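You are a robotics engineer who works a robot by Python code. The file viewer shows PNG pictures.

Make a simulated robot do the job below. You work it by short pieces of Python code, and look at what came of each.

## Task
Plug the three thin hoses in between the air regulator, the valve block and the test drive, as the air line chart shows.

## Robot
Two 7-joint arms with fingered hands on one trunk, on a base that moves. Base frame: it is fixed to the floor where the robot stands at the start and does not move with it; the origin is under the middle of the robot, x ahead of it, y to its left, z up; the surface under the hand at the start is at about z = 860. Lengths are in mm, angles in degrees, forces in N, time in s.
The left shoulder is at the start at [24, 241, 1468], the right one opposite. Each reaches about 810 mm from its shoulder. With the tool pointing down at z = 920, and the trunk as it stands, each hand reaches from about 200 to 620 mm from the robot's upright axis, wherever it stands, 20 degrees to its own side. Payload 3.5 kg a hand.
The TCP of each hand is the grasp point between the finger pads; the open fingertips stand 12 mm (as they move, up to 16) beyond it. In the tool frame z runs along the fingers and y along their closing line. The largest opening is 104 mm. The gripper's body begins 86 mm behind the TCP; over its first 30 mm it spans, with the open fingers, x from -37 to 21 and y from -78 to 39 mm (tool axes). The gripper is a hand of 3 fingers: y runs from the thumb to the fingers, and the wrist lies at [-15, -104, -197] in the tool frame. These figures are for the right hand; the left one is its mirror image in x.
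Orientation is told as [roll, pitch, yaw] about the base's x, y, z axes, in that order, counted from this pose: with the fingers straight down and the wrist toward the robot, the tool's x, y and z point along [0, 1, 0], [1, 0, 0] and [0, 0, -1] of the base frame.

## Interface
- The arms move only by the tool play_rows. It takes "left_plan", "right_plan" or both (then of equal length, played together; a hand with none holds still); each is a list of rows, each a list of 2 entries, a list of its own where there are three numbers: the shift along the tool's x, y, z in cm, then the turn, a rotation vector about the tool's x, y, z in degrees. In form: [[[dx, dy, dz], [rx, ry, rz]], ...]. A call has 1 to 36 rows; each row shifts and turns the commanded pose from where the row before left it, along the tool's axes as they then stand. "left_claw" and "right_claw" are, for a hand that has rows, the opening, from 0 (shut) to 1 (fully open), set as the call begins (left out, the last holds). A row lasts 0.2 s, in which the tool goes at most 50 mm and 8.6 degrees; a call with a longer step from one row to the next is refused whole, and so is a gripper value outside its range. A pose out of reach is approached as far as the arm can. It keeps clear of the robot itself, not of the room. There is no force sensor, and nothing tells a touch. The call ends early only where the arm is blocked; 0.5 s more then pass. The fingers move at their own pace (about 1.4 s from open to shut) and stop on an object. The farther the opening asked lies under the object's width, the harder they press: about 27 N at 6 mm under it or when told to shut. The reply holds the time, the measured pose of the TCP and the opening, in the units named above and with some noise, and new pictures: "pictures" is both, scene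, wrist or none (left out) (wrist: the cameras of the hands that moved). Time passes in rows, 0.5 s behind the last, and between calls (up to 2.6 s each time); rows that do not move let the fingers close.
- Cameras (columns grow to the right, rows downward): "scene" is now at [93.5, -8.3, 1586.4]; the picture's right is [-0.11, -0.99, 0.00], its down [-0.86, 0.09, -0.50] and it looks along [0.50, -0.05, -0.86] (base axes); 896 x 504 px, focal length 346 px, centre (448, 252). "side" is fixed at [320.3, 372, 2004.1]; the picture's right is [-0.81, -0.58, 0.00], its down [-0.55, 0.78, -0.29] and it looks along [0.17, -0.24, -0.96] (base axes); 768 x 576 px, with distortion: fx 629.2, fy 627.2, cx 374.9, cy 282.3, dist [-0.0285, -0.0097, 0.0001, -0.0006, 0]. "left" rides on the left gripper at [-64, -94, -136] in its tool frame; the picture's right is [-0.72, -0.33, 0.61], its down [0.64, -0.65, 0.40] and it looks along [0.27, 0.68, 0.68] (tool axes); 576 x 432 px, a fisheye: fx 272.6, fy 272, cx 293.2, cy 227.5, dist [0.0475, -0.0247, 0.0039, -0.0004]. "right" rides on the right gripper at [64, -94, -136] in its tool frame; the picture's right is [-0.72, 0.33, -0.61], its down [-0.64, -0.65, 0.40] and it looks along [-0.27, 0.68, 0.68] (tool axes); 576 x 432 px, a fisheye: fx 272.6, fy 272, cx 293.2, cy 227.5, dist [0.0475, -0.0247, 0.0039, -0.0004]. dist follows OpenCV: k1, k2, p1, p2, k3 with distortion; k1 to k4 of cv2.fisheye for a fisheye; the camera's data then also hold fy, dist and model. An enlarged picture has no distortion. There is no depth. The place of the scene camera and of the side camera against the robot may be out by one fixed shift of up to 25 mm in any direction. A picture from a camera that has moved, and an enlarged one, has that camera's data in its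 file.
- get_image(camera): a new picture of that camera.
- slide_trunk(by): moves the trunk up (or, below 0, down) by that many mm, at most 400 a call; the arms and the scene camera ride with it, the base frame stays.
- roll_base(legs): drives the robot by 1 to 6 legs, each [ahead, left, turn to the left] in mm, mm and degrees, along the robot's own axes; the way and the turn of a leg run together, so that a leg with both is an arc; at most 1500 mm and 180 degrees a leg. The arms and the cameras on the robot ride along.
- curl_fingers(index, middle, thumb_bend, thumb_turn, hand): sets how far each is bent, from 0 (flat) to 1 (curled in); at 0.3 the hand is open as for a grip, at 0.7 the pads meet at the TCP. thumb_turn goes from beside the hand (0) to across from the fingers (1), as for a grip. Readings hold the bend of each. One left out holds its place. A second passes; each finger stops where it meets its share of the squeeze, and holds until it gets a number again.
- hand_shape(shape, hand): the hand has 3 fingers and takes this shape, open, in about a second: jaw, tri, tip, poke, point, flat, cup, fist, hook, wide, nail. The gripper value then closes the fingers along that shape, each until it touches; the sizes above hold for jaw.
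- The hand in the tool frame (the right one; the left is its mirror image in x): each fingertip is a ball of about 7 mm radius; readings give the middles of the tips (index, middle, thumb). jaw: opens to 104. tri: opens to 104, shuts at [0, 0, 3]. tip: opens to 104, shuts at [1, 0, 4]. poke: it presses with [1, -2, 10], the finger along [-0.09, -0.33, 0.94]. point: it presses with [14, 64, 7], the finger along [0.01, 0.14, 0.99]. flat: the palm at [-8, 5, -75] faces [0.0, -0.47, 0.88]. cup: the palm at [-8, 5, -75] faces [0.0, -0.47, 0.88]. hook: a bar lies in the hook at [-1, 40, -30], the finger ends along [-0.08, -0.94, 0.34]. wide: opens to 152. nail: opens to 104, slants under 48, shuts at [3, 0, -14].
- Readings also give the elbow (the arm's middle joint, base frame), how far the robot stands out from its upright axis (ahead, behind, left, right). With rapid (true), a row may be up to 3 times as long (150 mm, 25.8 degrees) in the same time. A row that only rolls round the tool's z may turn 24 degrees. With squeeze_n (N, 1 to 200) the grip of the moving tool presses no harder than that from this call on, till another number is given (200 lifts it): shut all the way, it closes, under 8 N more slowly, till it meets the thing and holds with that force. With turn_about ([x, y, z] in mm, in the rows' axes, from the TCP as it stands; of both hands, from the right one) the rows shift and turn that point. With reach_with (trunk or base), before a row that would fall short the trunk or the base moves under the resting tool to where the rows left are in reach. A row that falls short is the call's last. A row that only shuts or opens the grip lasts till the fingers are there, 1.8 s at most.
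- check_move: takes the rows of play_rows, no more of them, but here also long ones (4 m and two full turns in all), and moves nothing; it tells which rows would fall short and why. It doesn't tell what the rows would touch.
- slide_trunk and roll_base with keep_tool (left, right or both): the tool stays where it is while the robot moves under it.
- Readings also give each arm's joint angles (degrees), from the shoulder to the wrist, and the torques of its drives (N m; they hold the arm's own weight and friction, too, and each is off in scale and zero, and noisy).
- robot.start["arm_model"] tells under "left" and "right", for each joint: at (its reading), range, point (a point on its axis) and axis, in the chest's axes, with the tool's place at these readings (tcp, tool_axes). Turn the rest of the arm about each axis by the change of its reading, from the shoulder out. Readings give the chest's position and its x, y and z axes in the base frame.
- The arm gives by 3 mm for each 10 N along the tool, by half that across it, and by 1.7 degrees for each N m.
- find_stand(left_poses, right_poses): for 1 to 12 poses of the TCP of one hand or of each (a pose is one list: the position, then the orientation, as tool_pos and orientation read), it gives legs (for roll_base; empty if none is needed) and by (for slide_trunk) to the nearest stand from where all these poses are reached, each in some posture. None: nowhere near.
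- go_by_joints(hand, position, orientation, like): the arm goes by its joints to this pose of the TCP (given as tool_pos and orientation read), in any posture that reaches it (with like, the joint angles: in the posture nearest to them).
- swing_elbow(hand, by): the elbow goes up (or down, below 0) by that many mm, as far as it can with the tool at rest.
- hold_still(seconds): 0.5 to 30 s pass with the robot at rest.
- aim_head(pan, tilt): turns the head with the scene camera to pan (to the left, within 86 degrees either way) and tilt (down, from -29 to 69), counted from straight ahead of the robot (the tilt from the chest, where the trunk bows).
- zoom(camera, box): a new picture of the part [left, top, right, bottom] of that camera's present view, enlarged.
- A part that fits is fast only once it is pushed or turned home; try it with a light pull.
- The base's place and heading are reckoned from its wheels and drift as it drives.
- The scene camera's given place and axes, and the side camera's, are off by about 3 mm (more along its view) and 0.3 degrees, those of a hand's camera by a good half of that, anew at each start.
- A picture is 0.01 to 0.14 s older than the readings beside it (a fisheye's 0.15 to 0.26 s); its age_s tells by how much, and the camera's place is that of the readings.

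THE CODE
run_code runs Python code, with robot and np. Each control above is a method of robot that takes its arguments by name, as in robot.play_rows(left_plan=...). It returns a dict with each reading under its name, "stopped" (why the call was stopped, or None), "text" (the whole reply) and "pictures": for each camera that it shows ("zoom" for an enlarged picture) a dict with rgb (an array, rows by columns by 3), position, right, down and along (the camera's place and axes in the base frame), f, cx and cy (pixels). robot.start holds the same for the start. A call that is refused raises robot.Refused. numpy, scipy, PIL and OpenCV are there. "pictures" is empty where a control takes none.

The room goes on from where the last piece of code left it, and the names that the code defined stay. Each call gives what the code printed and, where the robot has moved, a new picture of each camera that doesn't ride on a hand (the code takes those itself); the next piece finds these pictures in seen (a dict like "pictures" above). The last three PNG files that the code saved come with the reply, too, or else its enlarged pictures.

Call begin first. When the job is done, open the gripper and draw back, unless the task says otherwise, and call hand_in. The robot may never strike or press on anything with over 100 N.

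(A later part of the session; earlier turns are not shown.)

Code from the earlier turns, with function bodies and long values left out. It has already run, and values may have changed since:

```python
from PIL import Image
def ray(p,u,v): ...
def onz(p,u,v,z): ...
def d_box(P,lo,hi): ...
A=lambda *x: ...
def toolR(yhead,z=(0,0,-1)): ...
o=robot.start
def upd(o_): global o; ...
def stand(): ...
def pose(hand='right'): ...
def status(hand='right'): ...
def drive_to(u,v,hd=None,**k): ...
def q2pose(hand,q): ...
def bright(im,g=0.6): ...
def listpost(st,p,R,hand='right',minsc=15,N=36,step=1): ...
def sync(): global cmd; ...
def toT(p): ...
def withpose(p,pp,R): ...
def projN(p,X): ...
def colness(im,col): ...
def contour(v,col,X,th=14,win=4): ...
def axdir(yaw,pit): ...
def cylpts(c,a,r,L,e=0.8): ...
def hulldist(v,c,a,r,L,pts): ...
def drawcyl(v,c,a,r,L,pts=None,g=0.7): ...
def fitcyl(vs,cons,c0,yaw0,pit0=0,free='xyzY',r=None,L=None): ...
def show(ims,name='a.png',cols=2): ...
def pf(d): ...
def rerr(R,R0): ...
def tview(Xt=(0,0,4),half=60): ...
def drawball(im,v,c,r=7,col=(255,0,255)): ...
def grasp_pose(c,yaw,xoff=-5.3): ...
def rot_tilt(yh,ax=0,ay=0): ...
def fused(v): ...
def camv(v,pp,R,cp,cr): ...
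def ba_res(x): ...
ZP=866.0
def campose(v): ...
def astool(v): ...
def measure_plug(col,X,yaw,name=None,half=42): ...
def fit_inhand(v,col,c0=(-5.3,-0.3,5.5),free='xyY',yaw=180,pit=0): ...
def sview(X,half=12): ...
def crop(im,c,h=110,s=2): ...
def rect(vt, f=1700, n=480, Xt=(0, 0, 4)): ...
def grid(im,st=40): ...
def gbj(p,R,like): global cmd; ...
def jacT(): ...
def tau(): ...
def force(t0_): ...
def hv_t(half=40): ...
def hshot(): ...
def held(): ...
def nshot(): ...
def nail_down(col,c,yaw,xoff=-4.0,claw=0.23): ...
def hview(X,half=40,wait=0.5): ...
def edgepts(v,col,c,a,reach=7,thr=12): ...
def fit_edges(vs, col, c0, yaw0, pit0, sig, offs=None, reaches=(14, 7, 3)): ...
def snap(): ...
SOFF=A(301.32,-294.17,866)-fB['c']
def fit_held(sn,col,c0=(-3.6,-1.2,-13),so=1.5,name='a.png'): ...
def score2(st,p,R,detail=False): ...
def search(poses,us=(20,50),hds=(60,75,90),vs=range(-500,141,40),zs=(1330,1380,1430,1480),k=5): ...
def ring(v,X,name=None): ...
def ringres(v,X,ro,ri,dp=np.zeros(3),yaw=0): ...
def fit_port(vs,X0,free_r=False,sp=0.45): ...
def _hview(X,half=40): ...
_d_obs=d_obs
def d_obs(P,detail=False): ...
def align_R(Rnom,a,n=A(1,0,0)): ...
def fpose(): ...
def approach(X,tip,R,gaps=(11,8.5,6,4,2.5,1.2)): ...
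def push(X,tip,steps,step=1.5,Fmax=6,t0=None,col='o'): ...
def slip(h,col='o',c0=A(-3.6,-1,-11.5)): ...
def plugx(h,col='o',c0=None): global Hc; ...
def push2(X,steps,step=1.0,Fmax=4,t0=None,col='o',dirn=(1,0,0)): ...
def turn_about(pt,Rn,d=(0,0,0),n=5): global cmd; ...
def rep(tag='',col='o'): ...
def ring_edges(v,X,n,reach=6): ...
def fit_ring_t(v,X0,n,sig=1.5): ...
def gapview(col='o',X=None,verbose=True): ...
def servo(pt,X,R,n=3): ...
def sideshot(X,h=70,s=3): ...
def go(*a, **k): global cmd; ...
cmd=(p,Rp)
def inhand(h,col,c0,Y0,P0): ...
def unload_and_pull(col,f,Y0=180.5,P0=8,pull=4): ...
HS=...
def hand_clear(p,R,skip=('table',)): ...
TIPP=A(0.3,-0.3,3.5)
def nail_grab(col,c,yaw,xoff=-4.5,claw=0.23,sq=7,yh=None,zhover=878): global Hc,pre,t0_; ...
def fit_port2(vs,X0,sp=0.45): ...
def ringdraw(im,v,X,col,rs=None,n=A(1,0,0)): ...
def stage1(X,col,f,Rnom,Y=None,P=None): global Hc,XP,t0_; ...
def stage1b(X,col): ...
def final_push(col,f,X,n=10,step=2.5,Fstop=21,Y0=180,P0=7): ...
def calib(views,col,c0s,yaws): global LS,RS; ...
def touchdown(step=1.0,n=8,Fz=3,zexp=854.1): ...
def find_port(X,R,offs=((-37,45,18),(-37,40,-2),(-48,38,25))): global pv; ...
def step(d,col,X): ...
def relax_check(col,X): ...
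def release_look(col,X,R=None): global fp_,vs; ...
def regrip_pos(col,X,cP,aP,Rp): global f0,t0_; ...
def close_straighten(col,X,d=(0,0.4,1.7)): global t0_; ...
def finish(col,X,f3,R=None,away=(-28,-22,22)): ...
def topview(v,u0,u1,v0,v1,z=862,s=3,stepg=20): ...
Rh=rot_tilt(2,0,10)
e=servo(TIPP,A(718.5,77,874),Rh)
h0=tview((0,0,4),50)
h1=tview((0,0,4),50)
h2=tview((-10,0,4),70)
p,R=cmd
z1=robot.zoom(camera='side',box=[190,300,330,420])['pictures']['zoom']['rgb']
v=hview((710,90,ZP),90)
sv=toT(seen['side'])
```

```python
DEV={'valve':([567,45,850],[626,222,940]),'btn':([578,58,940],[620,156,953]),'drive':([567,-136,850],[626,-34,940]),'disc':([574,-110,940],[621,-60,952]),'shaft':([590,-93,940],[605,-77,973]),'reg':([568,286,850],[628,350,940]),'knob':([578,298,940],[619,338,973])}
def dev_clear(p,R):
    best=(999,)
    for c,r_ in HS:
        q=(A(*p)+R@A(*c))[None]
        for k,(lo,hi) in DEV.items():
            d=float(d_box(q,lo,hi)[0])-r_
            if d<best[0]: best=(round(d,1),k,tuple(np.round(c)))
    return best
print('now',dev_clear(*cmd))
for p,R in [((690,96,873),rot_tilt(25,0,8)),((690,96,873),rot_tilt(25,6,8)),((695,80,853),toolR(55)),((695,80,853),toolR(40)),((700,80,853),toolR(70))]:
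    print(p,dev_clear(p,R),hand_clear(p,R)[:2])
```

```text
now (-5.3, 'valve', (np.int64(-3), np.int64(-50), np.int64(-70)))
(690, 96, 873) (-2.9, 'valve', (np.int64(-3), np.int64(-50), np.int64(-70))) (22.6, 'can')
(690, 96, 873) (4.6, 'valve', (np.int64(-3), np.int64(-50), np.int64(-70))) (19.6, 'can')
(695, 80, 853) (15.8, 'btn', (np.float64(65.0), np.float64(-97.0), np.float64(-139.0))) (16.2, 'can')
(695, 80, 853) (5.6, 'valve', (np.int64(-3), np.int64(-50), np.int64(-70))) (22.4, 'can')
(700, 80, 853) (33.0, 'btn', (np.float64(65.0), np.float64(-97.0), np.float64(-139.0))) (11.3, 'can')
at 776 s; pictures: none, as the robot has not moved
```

```python
for p,R in [((699,92,873.5),rot_tilt(18,6,10)),((696,95,873.5),rot_tilt(38,6,8)),((690,97,873.5),rot_tilt(42,6,8))]:
    print(dev_clear(p,R),hand_clear(p,R)[:2])
    go(p,R,vm=4,wm=3,quiet=True)
status()
go(claw=0.15,hold=4,quiet=True)
go(d=(0,0,30),vm=6,quiet=True)
go((715,50,935),rot_tilt(45,3,3),vm=10,quiet=True); status()
vA=hview((705,80,ZP),90)
show([vA['rgb'],topview(vA,630,800,-20,180,z=865)])
```

```text
(10.8, 'valve', (np.int64(-3), np.int64(-50), np.int64(-70))) (31.1, 'can')
(17.9, 'valve', (np.int64(-3), np.int64(-50), np.int64(-70))) (11.6, 'can')
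(14.5, 'valve', (np.int64(-3), np.int64(-50), np.int64(-70))) (7.1, 'can')
right tcp [693.25  97.43 872.9 ] yhead 41.9 zax [-17.   4. -99.] w 0.2 q [56.6, 70.5, -116.7, 66.3, 14.6, -5.1, 117.3] 
   elbow [ 564.88 -113.38 1309.39] wrist [ 657.29   10.42 1075.92] clear up (78, 'chart') fore (113, 'twinB') cam (89, 'can') stand [  33.73 -104.27   75.1  1391.9 ] t 780.7
right tcp [717.85  49.31 933.8 ] yhead 44.9 zax [  -8.    0. -100.] w 15.2 q [80.0, 84.8, -135.2, 80.2, 20.1, -8.3, 100.7] 
   elbow [ 573.45 -170.31 1362.01] wrist [ 669.02  -36.4  1135.51] clear up (114, 'chart') fore (86, 'twinB') cam (138, 'can') stand [  33.73 -104.27   75.1  1391.9 ] t 785.9
at 786 s; pictures: scene, side, a.png
```

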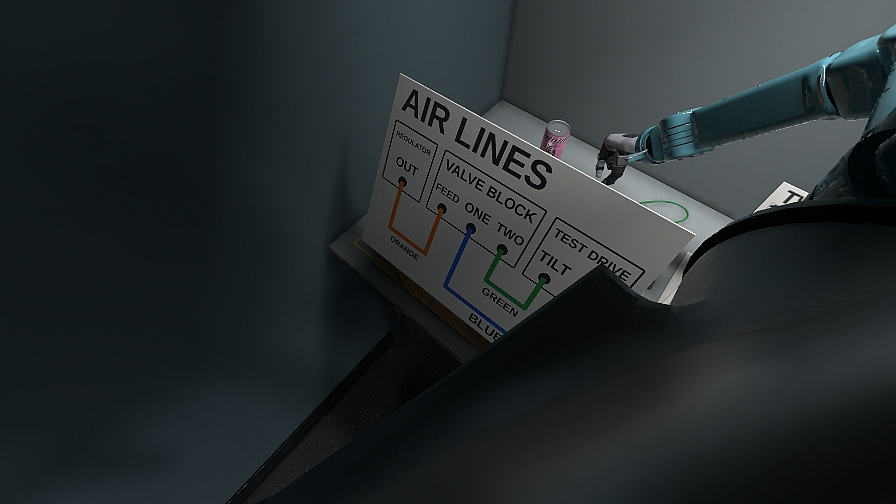

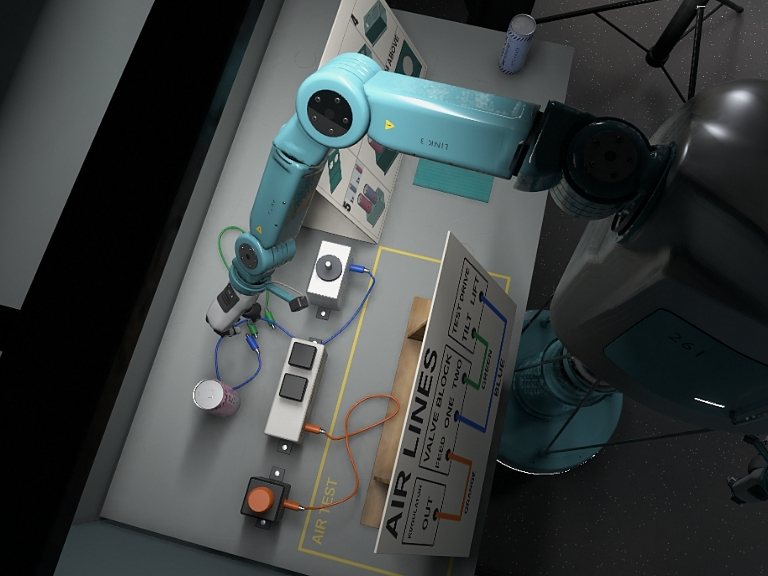

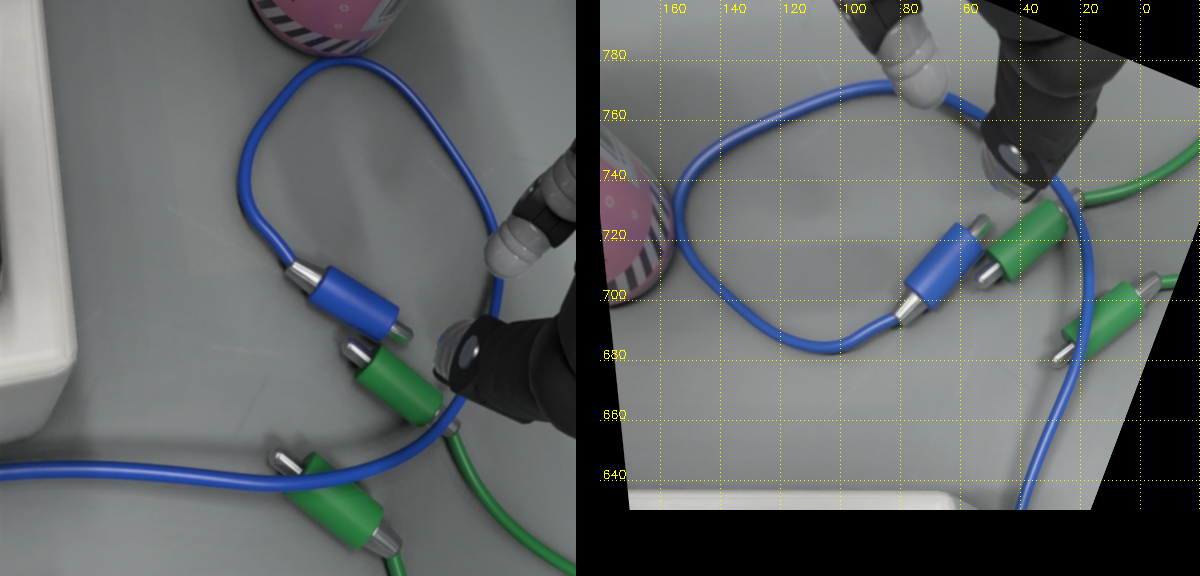

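```python
drive_to(36,-175,keep_tool='right'); sync(); status()
upd(robot.hand_shape(shape='nail',hand='right'))
go((722,50,905),toolR(48),vm=8,quiet=True,claw=0.23,hold=3); status()
d1=measure_plug('b',(712,66,ZP),-42)
gR=toolR(d1['Y']+90); gp=A(*d1['c'])-gR@A(-4.5,-0.3,-13); print(gp,dev_clear(gp,gR),hand_clear(gp,gR)[:2]); listpost(tuple(stand()),gp,gR,step=2)
show([d1['im']])
```

```text
right tcp [718.86  48.06 933.4 ] yhead 44.8 zax [  -8.    0. -100.] w 15.2 q [83.8, 73.9, -138.4, 74.2, 38.4, -10.2, 90.3] 
   elbow [ 577.89 -185.86 1354.83] wrist [ 670.53  -37.96 1135.94] clear up (128, 'chart') fore (81, 'twinB') cam (138, 'can') stand [  37.56 -175.1    75.2  1390.4 ] t 788.3
right tcp [721.57  50.33 906.1 ] yhead 48.0 zax [  -0.    0. -100.] w 25.1 q [63.2, 72.4, -117.2, 69.8, 17.7, -11.7, 102.1] 
   elbow [ 572.93 -184.59 1322.39] wrist [ 663.64  -37.22 1102.31] clear up (112, 'chart') fore (70, 'twinB') cam (131, 'can') stand [  37.48 -174.75   75.2  1389.3 ] t 791.4
plug [709.97  65.84 866.  ] -41.4 med 0.8
[706.79  69.04 853.  ] (15.2, 'btn', (np.float64(65.0), np.float64(-97.0), np.float64(-139.0))) (30.1, 'can')
   [  62.   57. -133.   54.  -22.   -9.  157.] [ 547. -131. 1285.] 71 14
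   [  47.   61. -102.   54.   23.   -9.   95.] [ 547. -164. 1267.] 74 45
   [ 29.  60. -69.  54.  43. -15.  55.] [ 539. -190. 1243.] 67 52
   [ 16.  55. -40.  54.  47. -21.  34.] [ 522. -207. 1214.] 62 52
   [  9.  47. -17.  54.  43. -28.  18.] [ 499. -213. 1186.] 63 52
   [  8.  39.   2.  54.  38. -34.   4.] [ 473. -207. 1160.] 54 52
   [ 10.  30.  19.  54.  30. -40.  -9.] [ 446. -190. 1141.] 37 52
   [  47.   61. -102.   54. -157.    9.  -85.] [ 547. -164. 1267.] 74 7
   [  29.   60.  -69.   54. -137.   15. -125.] [ 539. -190. 1243.] 67 27
   [  16.   55.  -40.   54. -133.   21. -146.] [ 522. -207. 1214.] 62 26
   [   9.   47.  -17.   54. -137.   28. -162.] [ 499. -213. 1186.] 63 10
at 792 s; pictures: scene, side, a.png
```

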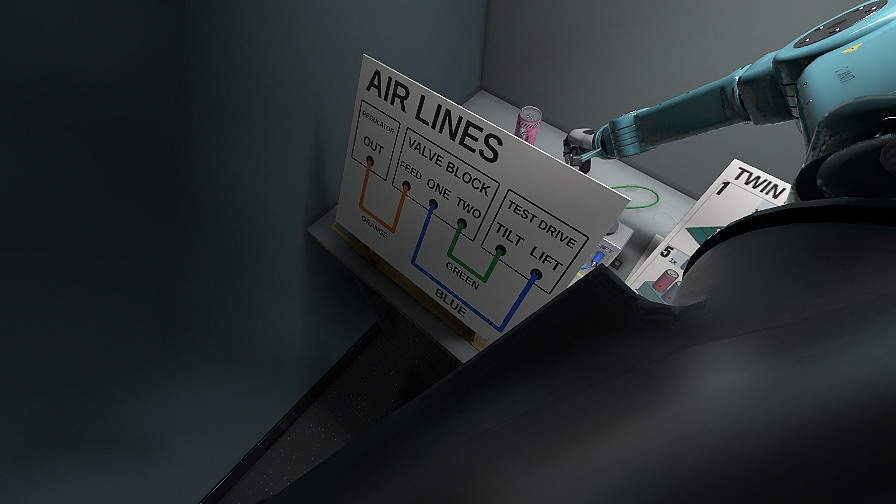

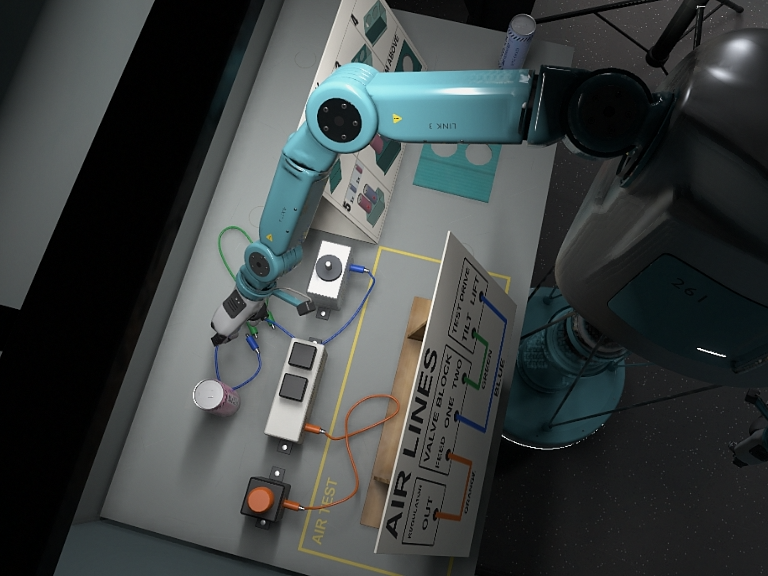

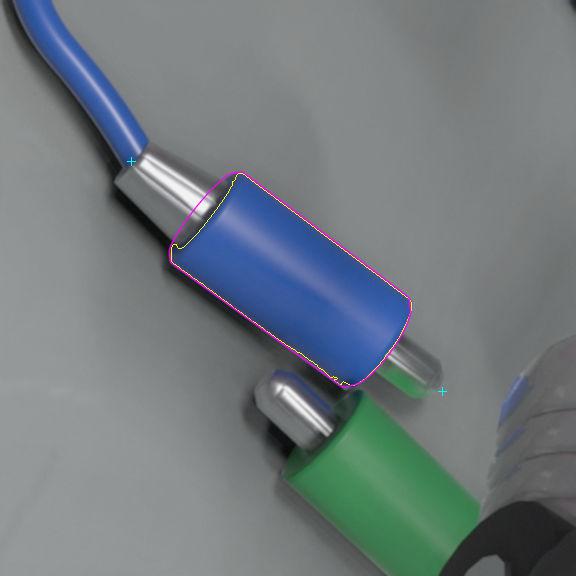

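```python
upd(robot.swing_elbow(hand='right',by=-35)); sync(); status()
f=nail_grab('b',d1['c'],d1['Y'],zhover=878); status()
```

```text
right tcp [721.42  50.49 906.2 ] yhead 48.0 zax [  -0.    0. -100.] w 23.4 q [29.0, 73.0, -69.0, 69.9, 40.6, -17.4, 63.4] 
   elbow [ 565.07 -217.65 1292.34] wrist [ 663.56  -36.82 1102.66] clear up (109, 'chart') fore (58, 'twinB') cam (131, 'can') stand [  37.48 -174.75   75.2  1389.1 ] t 793.4
in hand [-4.34 -0.46 -3.57] yaw 180.11 pit 0 med 1.09
fused [707.43  68.15 862.43] corr [-0.23 -0.02  0.  ]
  857.0 [707.98  68.61 855.7 ] [ 1.28  1.87 -2.29]
  856.0 [708.08  68.57 855.7 ] [ 2.17  2.69 -3.78]
  855.0 [705.47  67.66 855.4 ] [ 1.05  1.33 -1.5 ]
  854.0 [707.77  68.05 853.7 ] [ 1.14  1.33 -1.03]
  853.0 [707.93  68.2  853.3 ] [1.62 1.85 0.14]
  852.0 [706.8   67.78 854.  ] [3.52 3.62 0.53]
  851.0 [707.16  67.86 853.6 ] [1.79 1.29 6.12]
c [ -3.9   -1.37 -14.06] Y 180.2 P -0.0 tip [-26.2   -1.43 -14.07] sd [0.11 0.16 0.21 0.25 0.29] n [264] med [0.13]
8.8 [[3.4, 10.1, -14.6], [-9.8, -4.2, -53.9], [2.1, -13.2, -16.6]]
8.1 [[3.4, 10.1, -14.6], [-8.8, -3.6, -57.8], [2.1, -13.2, -16.6]]
c [ -4.08  -0.94 -13.14] Y 178.3 P -1.2 tip [-26.37  -0.27 -13.61] sd [0.17 0.27 0.33 0.91 1.21] n [185] med [0.22]
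right tcp [707.27  69.53 861.7 ] yhead 48.5 zax [   1.   -0. -100.] w 8.1 q [28.1, 63.6, -67.4, 60.6, 36.0, -16.4, 63.6] 
   elbow [ 548.39 -193.62 1252.31] wrist [ 647.94  -18.24 1058.12] clear up (78, 'chart') fore (67, 'twinF') cam (112, 'table') stand [  37.48 -174.75   75.2  1389.1 ] t 805.8
at 806 s; pictures: scene, side, a.png
```

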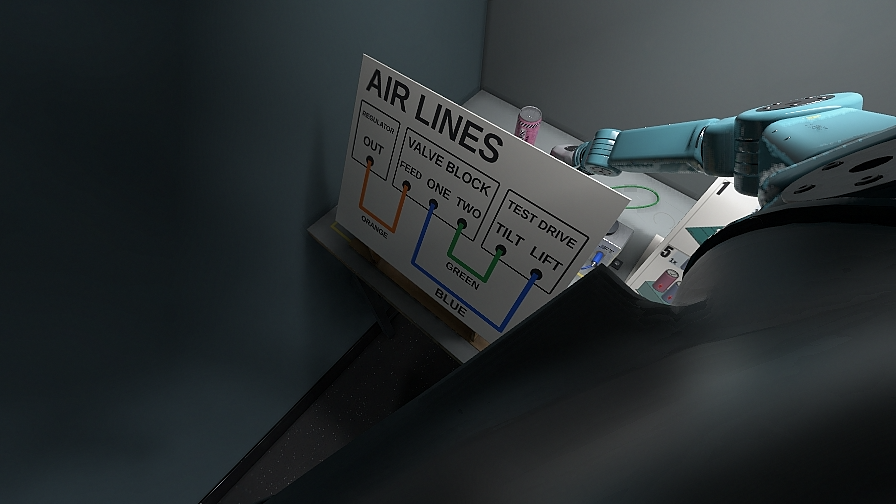

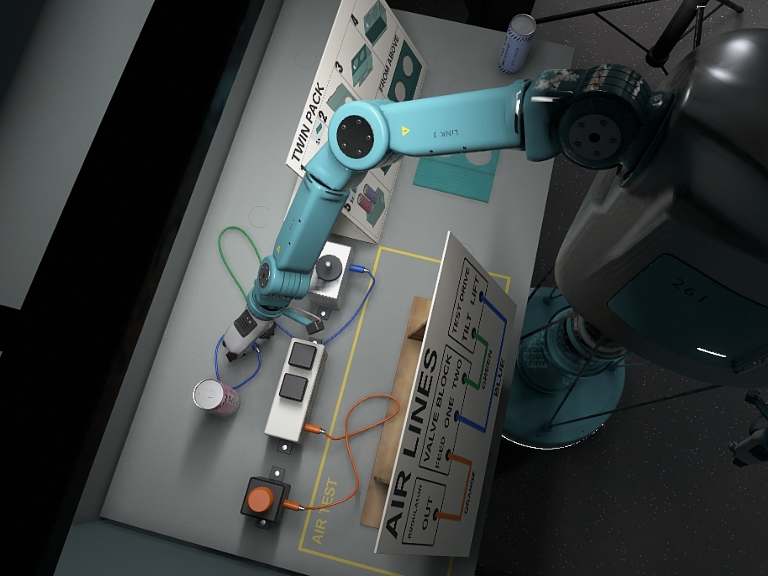

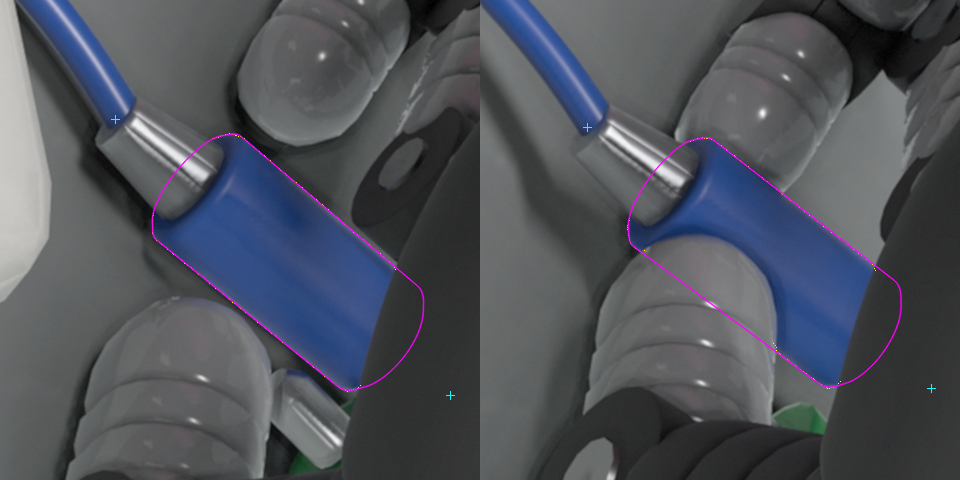

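```python
go(d=(0,-8,50),R=rot_tilt(48,3,0),vm=8,quiet=True); held()
go((700,45,1000),rot_tilt(55,12,0),vm=12,quiet=True); held(); status()
upd(robot.slide_trunk(by=75)); sync(); held(); status()
z1=robot.zoom(camera='side',box=[170,220,430,460])['pictures']['zoom']['rgb']
z2=robot.zoom(camera='scene',box=[480,60,720,260])['pictures']['zoom']['rgb']
show([bright(z1,0.7),bright(z2,0.7)])
```

```text
right tcp [699.51  46.05 998.8 ] yhead 54.8 zax [-12. -17. -98.] w 8.2 q [41.8, 83.4, -68.8, 81.7, 76.4, -37.9, 26.0] 
   elbow [ 576.78 -235.24 1348.66] wrist [ 676.97  -11.1  1214.13] clear up (139, 'chart') fore (119, 'twinB') cam (179, 'chart') stand [  37.48 -174.75   75.2  1389.2 ] t 809.9
right tcp [ 699.52   44.97 1072.  ] yhead 54.8 zax [-12. -17. -98.] w 8.2 q [23.6, 80.6, -47.1, 80.2, 74.0, -41.8, 23.7] 
   elbow [ 573.12 -242.83 1406.27] wrist [ 678.45  -12.38 1287.19] clear up (197, 'chart') fore (170, 'wallB') cam (169, 'chart') stand [  37.48 -174.75   75.2  1463.3 ] t 811.5
at 812 s; pictures: scene, side, a.png
```

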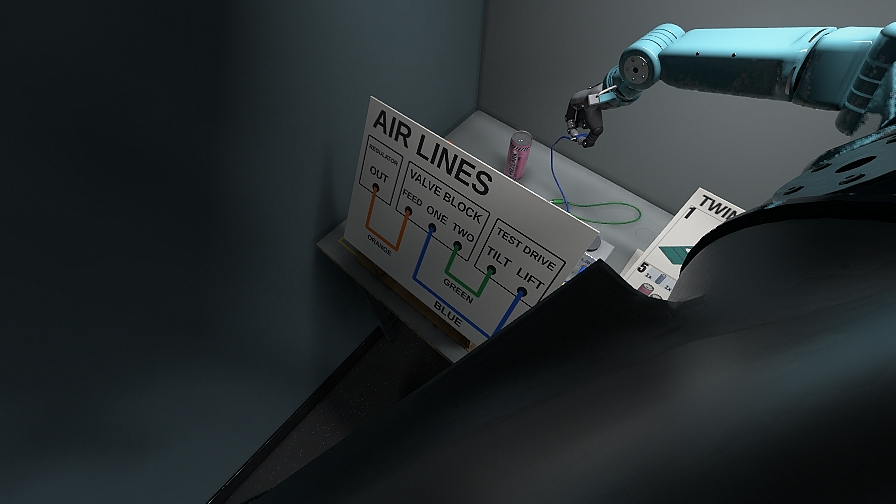

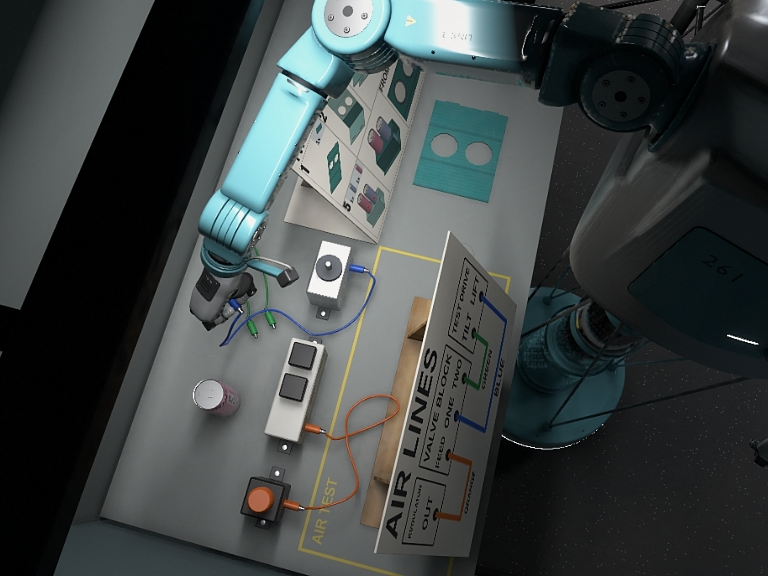

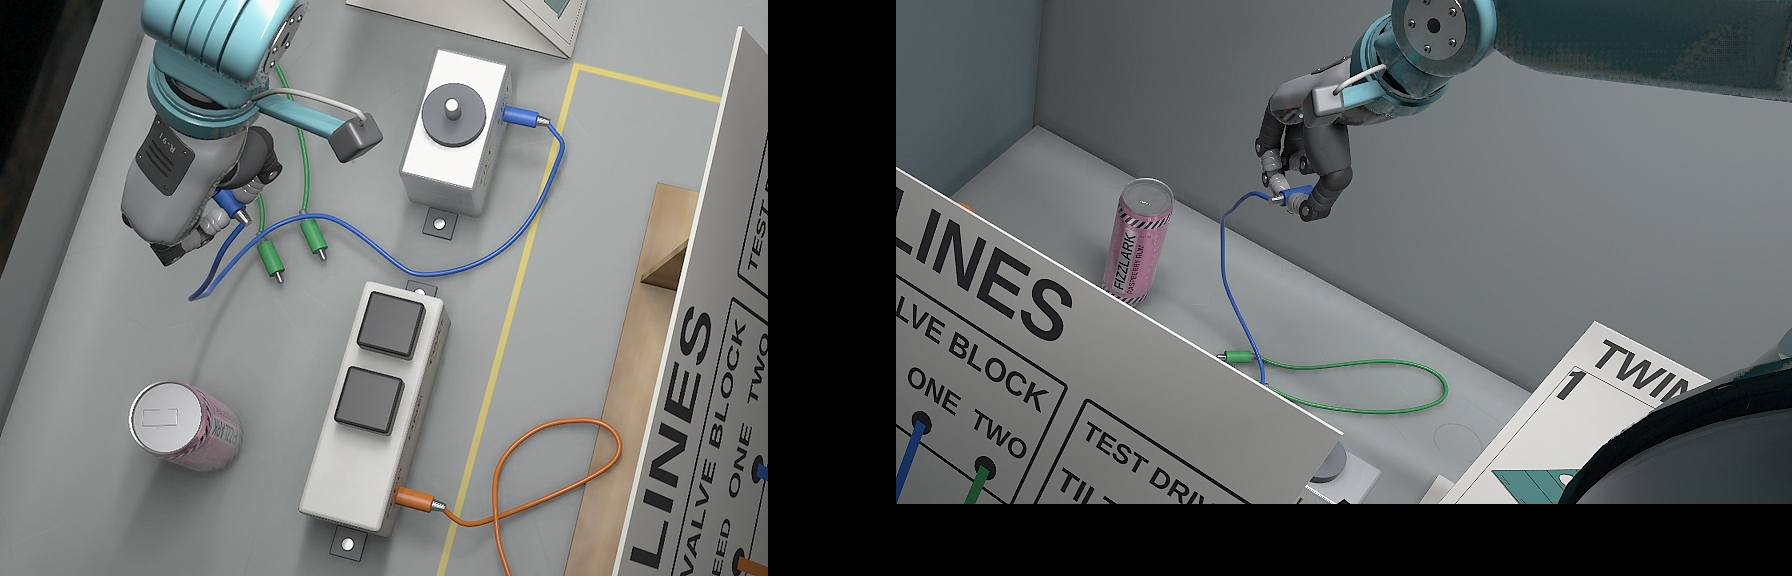

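```python
upd(robot.slide_trunk(by=80)); sync(); held()
go((620,30,1190),rot_tilt(75,15,0),vm=12,quiet=True); held(); status()
go((535,40,1220),rot_tilt(90,15,0),vm=12,quiet=True); held(); status()
z1=robot.zoom(camera='side',box=[200,200,460,440])['pictures']['zoom']['rgb']
v=hview((560,20,950),200)
show([bright(z1,0.7),bright(v['rgb'],0.7)])
```

```text
right tcp [ 619.88   29.55 1190.4 ] yhead 75.4 zax [ -7. -25. -97.] w 7.8 q [6.1, 90.5, -32.8, 99.3, 80.5, -41.8, 13.2] 
   elbow [ 574.09 -267.26 1534.65] wrist [ 623.48  -22.38 1408.25] clear up (268, 'wallB') fore (225, 'wallB') cam (159, 'chart') stand [  37.48 -174.75   75.2  1545.  ] t 815.6
right tcp [ 534.22   40.83 1220.1 ] yhead 90.0 zax [ -0. -26. -97.] w 7.8 q [8.0, 91.5, -30.3, 115.3, 75.6, -47.9, 14.7] 
   elbow [ 574.17 -267.16 1541.86] wrist [ 550.59   -7.98 1438.63] clear up (268, 'wallB') fore (212, 'chart') cam (145, 'chart') stand [  37.48 -174.75   75.2  1545.  ] t 817.7
at 818 s; pictures: scene, side, a.png
```

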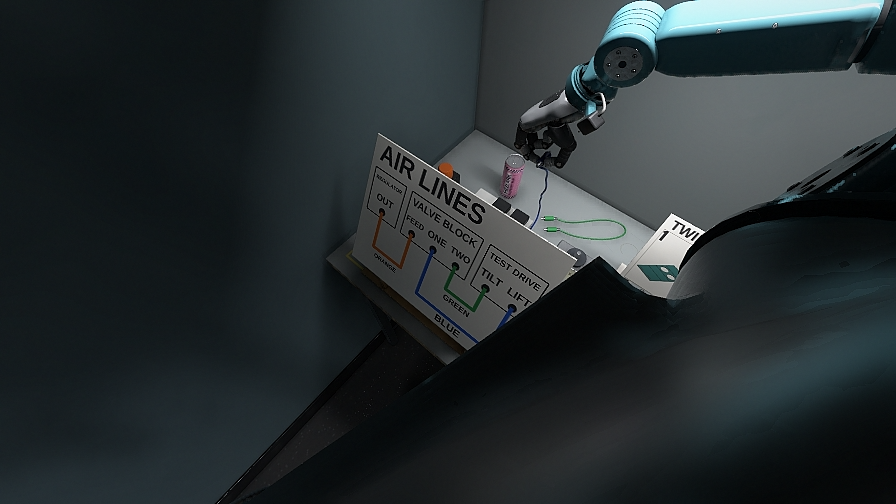

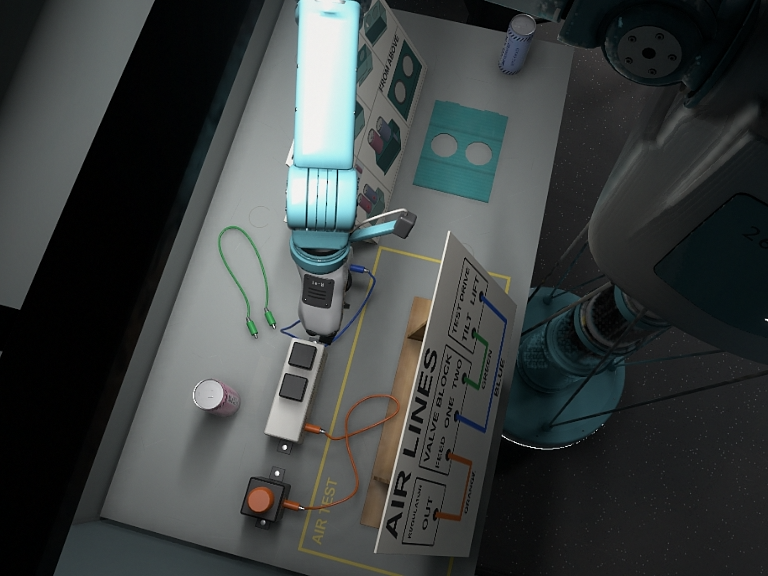

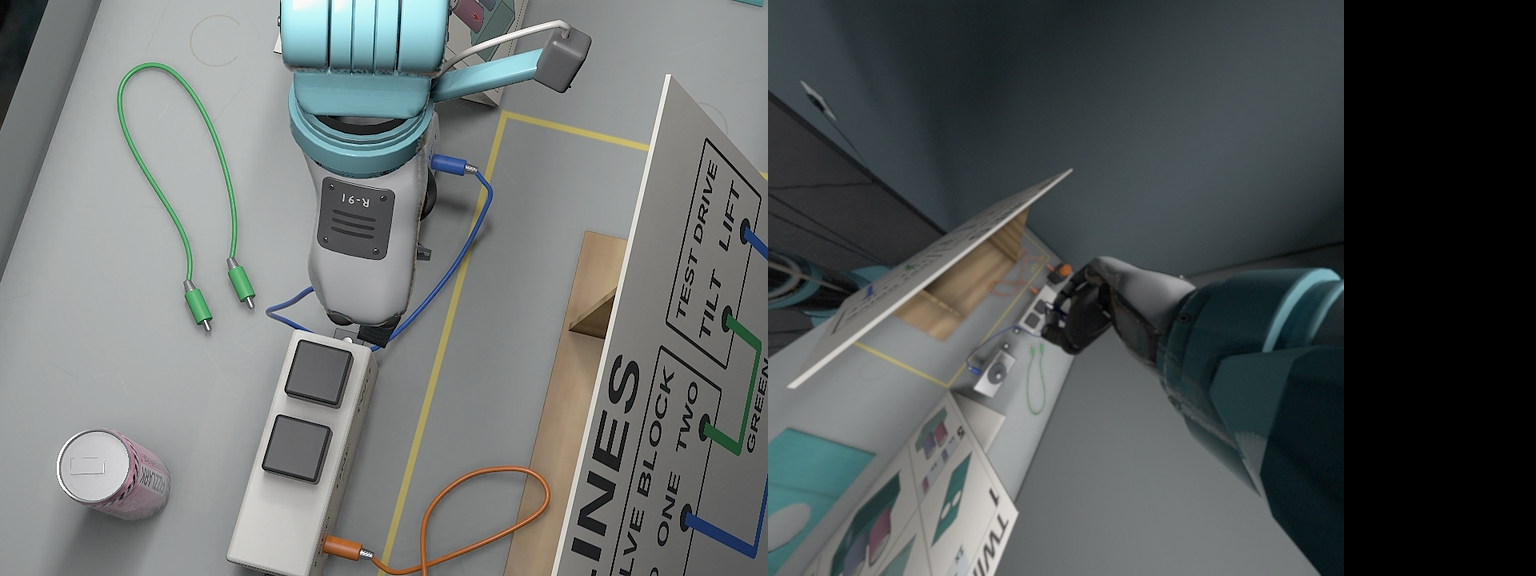

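```python
upd(robot.slide_trunk(by=60)); sync(); held()
p,R=(480,20,1335),rot_tilt(90,15,0); print(hand_clear(p,R)[:2])
go(p,R,vm=10,quiet=True); held(); status()
z1=robot.zoom(camera='side',box=[200,200,460,440])['pictures']['zoom']['rgb']
v=hview((540,0,950),130)
show([bright(z1,0.7),bright(v['rgb'],0.7)])
```

```text
(132.8, 'chart')
STOPPED: stopped in row 10 (right hand): the arm was blocked; the commanded pose is now the measured one
right tcp [ 478.17   20.4  1333.6 ] yhead 90.6 zax [ -1. -26. -97.] w 6.9 q [17.7, 100.5, -36.3, 131.1, 75.5, -49.5, 27.1] 
   elbow [ 568.09 -282.04 1650.66] wrist [ 496.51  -30.12 1551.67] clear up (274, 'wallB') fore (280, 'wallB') cam (249, 'chart') stand [  37.57 -174.79   75.2  1607.1 ] t 823.2
Traceback (most recent call last):
  File "code143", line 3, in <module>
    go(p,R,vm=10,quiet=True); held(); status()
    ~~^^^^^^^^^^^^^^^^^^^^^^
  File "code75", line 17, in go
    if o.get('stopped'): sync(); status(); raise RuntimeError('stopped')
                                           ^^^^^^^^^^^^^^^^^^^^^^^^^^^^^
RuntimeError: stopped
at 823 s; pictures: scene, side
```

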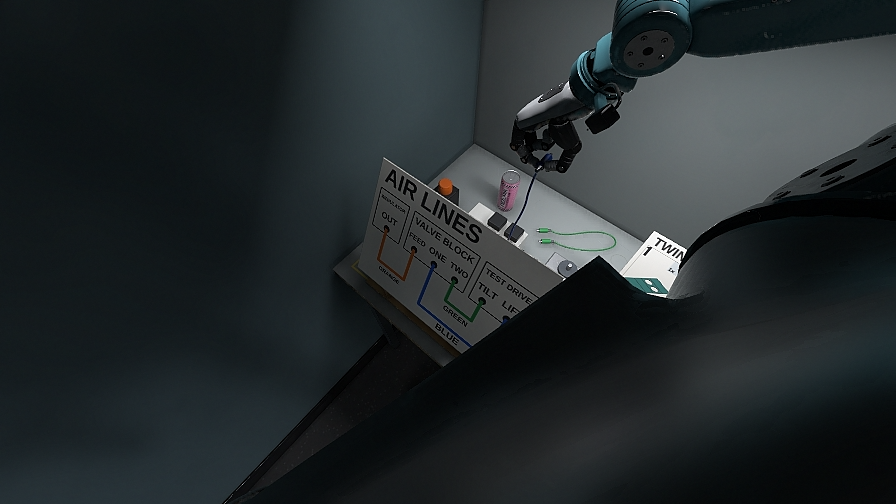

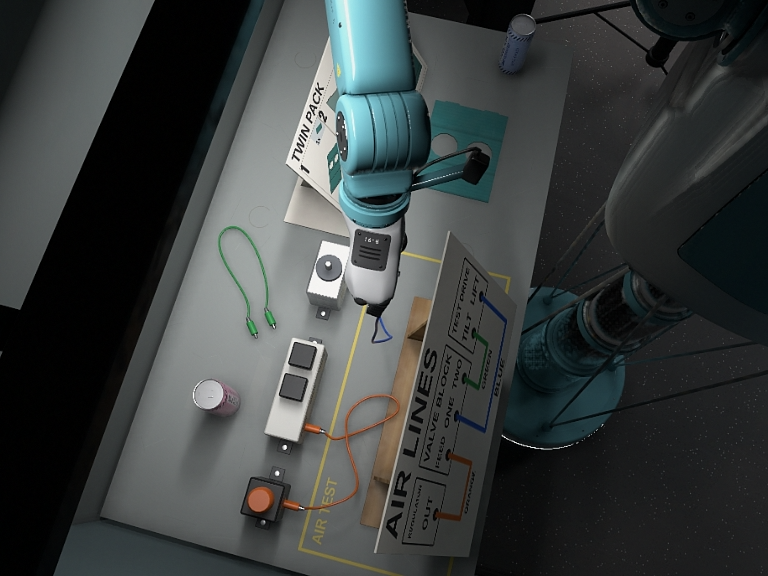

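```python
print(o['text'][:1500])
r=robot.aim_head(pan=-70,tilt=-10); sA=r['pictures']['scene']
r=robot.aim_head(pan=-40,tilt=0); sB=r['pictures']['scene']
show([bright(sA['rgb'],0.6),bright(sB['rgb'],0.6)],cols=2)
```

```text
clock: 823.2
left_tool_pos: [-235.2, -120.7, 986.7]
left_orientation: [12.9, 41.7, 98.2]
left_gripper_width: 103.8
left_shape: jaw
left_bend: [0.3, 0.3, 0.3, 0.97]
left_fingertips: [[-5.1, 58.0, 2.7], [11.1, 59.0, 2.8], [0.3, -59.0, 2.0]]
left_joint angles: [-34.3, 17.8, -5.5, 99.1, 2.8, -69.2, 6.6]
left_joint torques: [-0.79, 2.3, 1.22, 3.46, -0.07, -0.13, -0.05]
left_elbow: [-216.3, -304.3, 1351.5]
right_tool_pos: [438.1, 192.7, 1333.6]
right_orientation: [0.5, 15.1, 111.9]
right_gripper_width: 6.9
right_shape: nail
right_bend: [0.75, 1.0, 0.5, 1.0]
right_fingertips: [[2.6, 9.2, -14.1], [-8.8, -3.6, -57.8], [2.7, -13.3, -14.7]]
right_joint angles: [17.7, 100.5, -36.3, 131.1, 75.5, -49.5, 27.1]
right_joint torques: [4.78, 9.63, 5.9, 0.05, 0.04, 0.27, 0.04]
right_elbow: [631.7, -54.8, 1652.0]
right joints allow a turn about the tool's z of: [60.0, -200.0]
trunk travel left (down, up): [-701.0, 53.0]
robot x, y, heading: [98.5, -149.2, 96.5]
stands out: [366.0, 240.0, 391.0, 610.0]
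chest position: [98.3, -146.7, 1607.1]
chest axes: [[-0.1112, 0.9938, -0.0008], [-0.9938, -0.1112, -0.0001], [-0.0002, 0.0008, 1.0]]
head pan, tilt: [-34.9, 60.0]
stopped in row 10 (right hand): the arm was blocked; the commanded pose is now the measured one
at 826 s; pictures: scene, side, a.png
```

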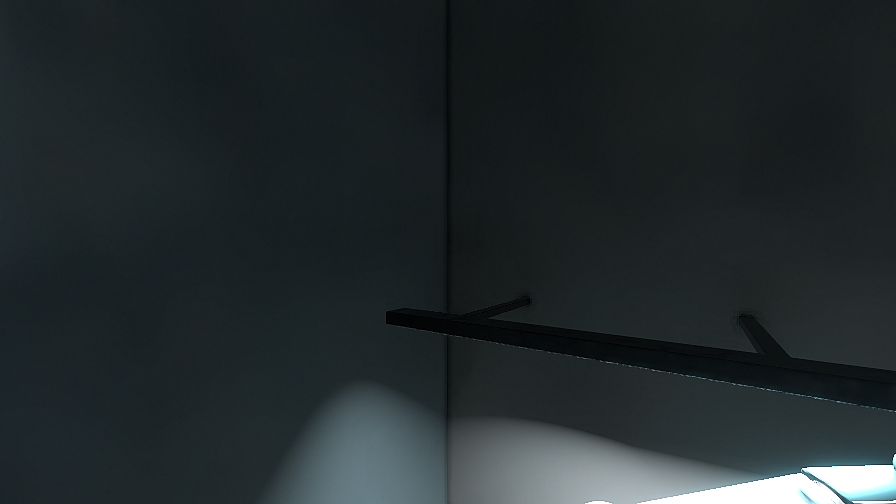

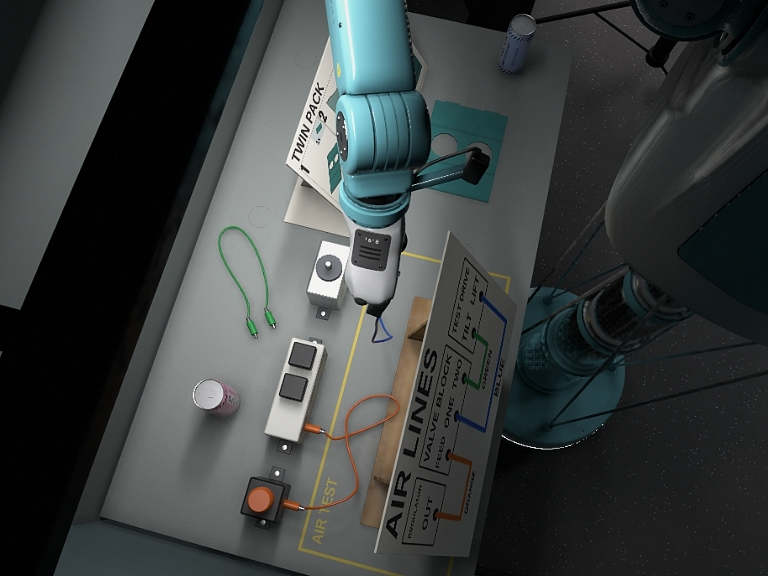

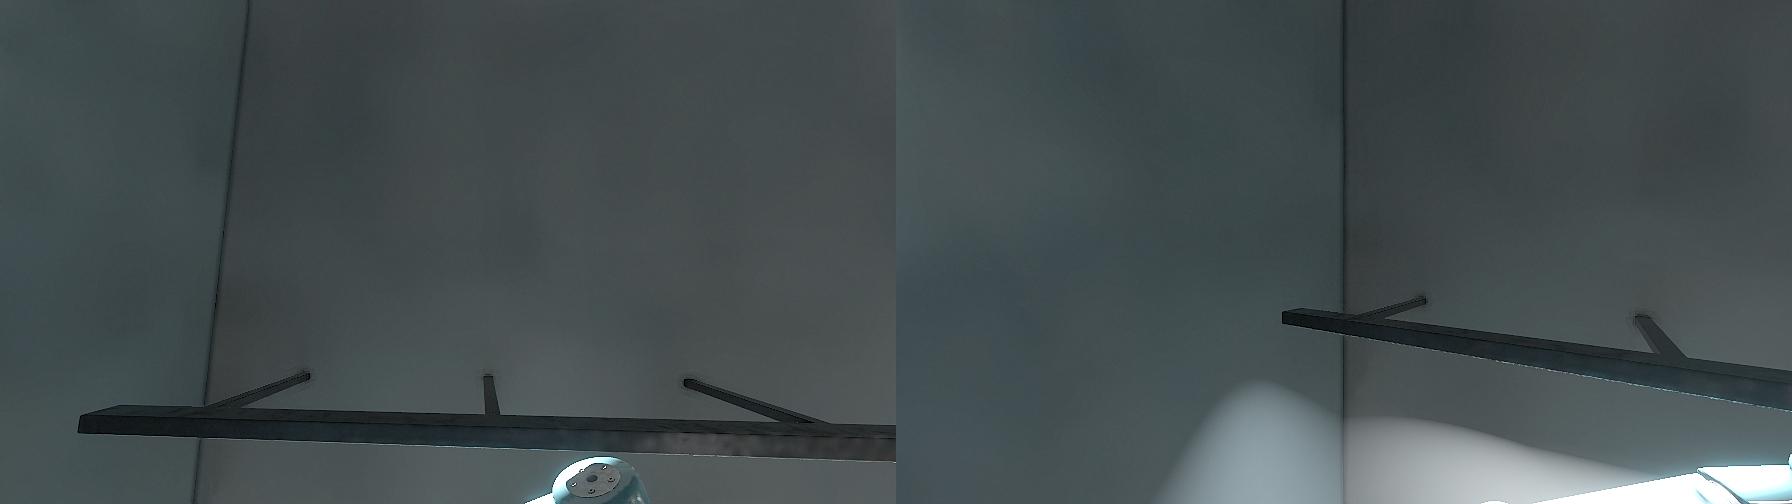

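```python
tA=toT(sA); tB=toT(sB)
def plane_uz(v,pxs):
    out=[]
    for a,b in pxs:
        o_,d=ray(v,a,b); out.append((o_[0],o_[2],d[2]/d[0]))
    return np.array(out)
print('head bottom front',plane_uz(tA,[(78,433),(300,441),(600,451),(890,460)]))
print('head top front',plane_uz(tA,[(80,416),(300,421),(600,429),(890,437)]))
print('head top back',plane_uz(tA,[(120,406),(300,410),(600,417),(890,425)]))
print('side band right edge',plane_uz(sv,[(255,0),(200,108),(100,310),(5,505)]))
print('side band left edge',plane_uz(sv,[(148,0),(75,140),(2,280)]))
for px in [(307,376),(488,378),(688,383)]:
    o_,d=ray(tA,*px); print('bracket on wall',o_+d*(900-o_[0])/d[0])
Image.fromarray(np.clip(np.asarray(seen['side']['rgb'])[:,:330].astype(float)**0.5*16,0,255).astype(np.uint8)).resize((660,1152)).save('a.png')
```

```text
head bottom front [[ 148.69 1856.8    -0.35]
 [ 148.69 1856.8    -0.35]
 [ 148.69 1856.8    -0.35]
 [ 148.69 1856.8    -0.35]]
head top front [[ 148.69 1856.8    -0.3 ]
 [ 148.69 1856.8    -0.3 ]
 [ 148.69 1856.8    -0.3 ]
 [ 148.69 1856.8    -0.3 ]]
head top back [[ 148.69 1856.8    -0.27]
 [ 148.69 1856.8    -0.27]
 [ 148.69 1856.8    -0.27]
 [ 148.69 1856.8    -0.27]]
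side band right edge [[ 431.83 2004.1    -2.27]
 [ 431.83 2004.1    -2.15]
 [ 431.83 2004.1    -1.99]
 [ 431.83 2004.1    -1.88]]
side band left edge [[ 431.83 2004.1    -1.55]
 [ 431.83 2004.1    -1.51]
 [ 431.83 2004.1    -1.46]]
bracket on wall [ 900.    218.88 1723.14]
bracket on wall [ 900.   -168.99 1725.07]
bracket on wall [ 900.   -558.51 1721.78]
at 826 s; pictures: a.png
```

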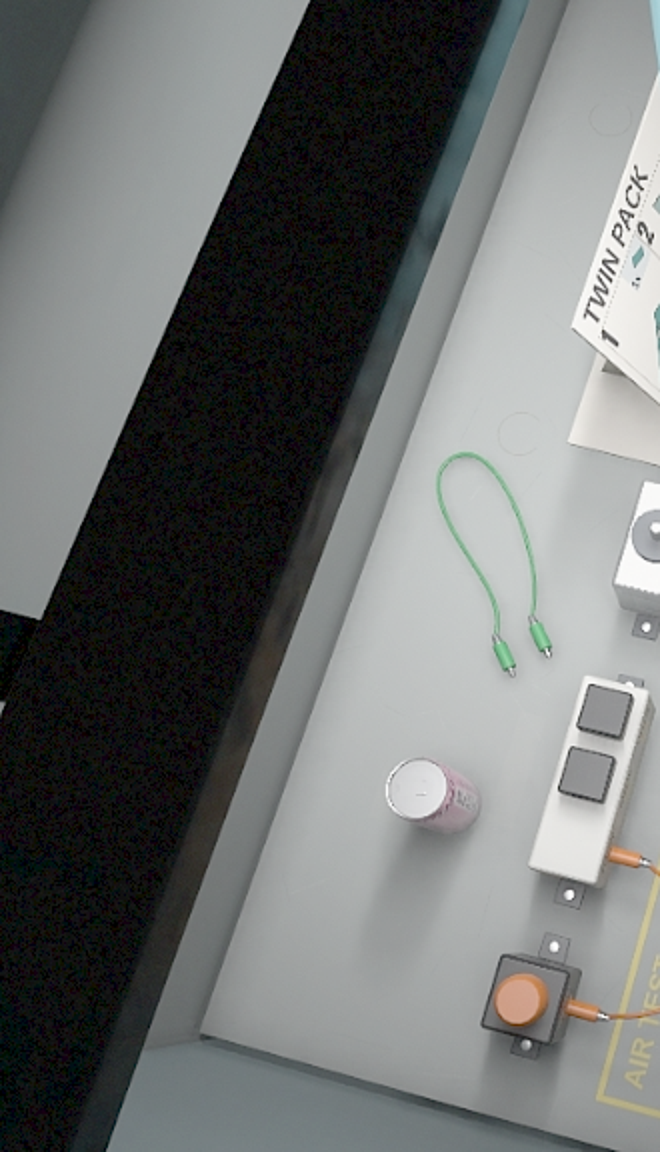

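```python
_d_obs0=_d_obs
def _d_obs(P,detail=False):
    lamp=d_box(P,[555,-1200,1708],[900,450,1740])
    if detail:
        D=_d_obs0(P,True); D['lamp']=float(np.min(lamp)); return D
    return np.minimum(_d_obs0(P),lamp)
tq=tau()
upd(robot.slide_trunk(by=-60)); sync(); held(); status(); print(tq,tau())
r=robot.aim_head(pan=-70,tilt=5); sC=r['pictures']['scene']
upd(robot.aim_head(pan=-35,tilt=60))
h=nshot(); show([bright(sC['rgb'],0.6),bright(h['rgb'],0.7)])
```

```text
right tcp [ 477.51   19.26 1275.8 ] yhead 90.6 zax [ -1. -26. -97.] w 7.5 q [15.7, 101.4, -34.5, 131.3, 75.8, -48.7, 27.4] 
   elbow [ 567.02 -279.96 1594.78] wrist [ 495.67  -29.39 1492.26] clear up (55, 'lamp') fore (61, 'lamp') cam (191, 'chart') stand [  37.48 -174.75   75.2  1546.3 ] t 827.8
[4.78 9.63 5.9  0.05 0.04 0.27 0.04] [ 4.72  9.52  5.11 -0.46 -0.12  0.43  0.08]
at 831 s; pictures: scene, side, a.png
```

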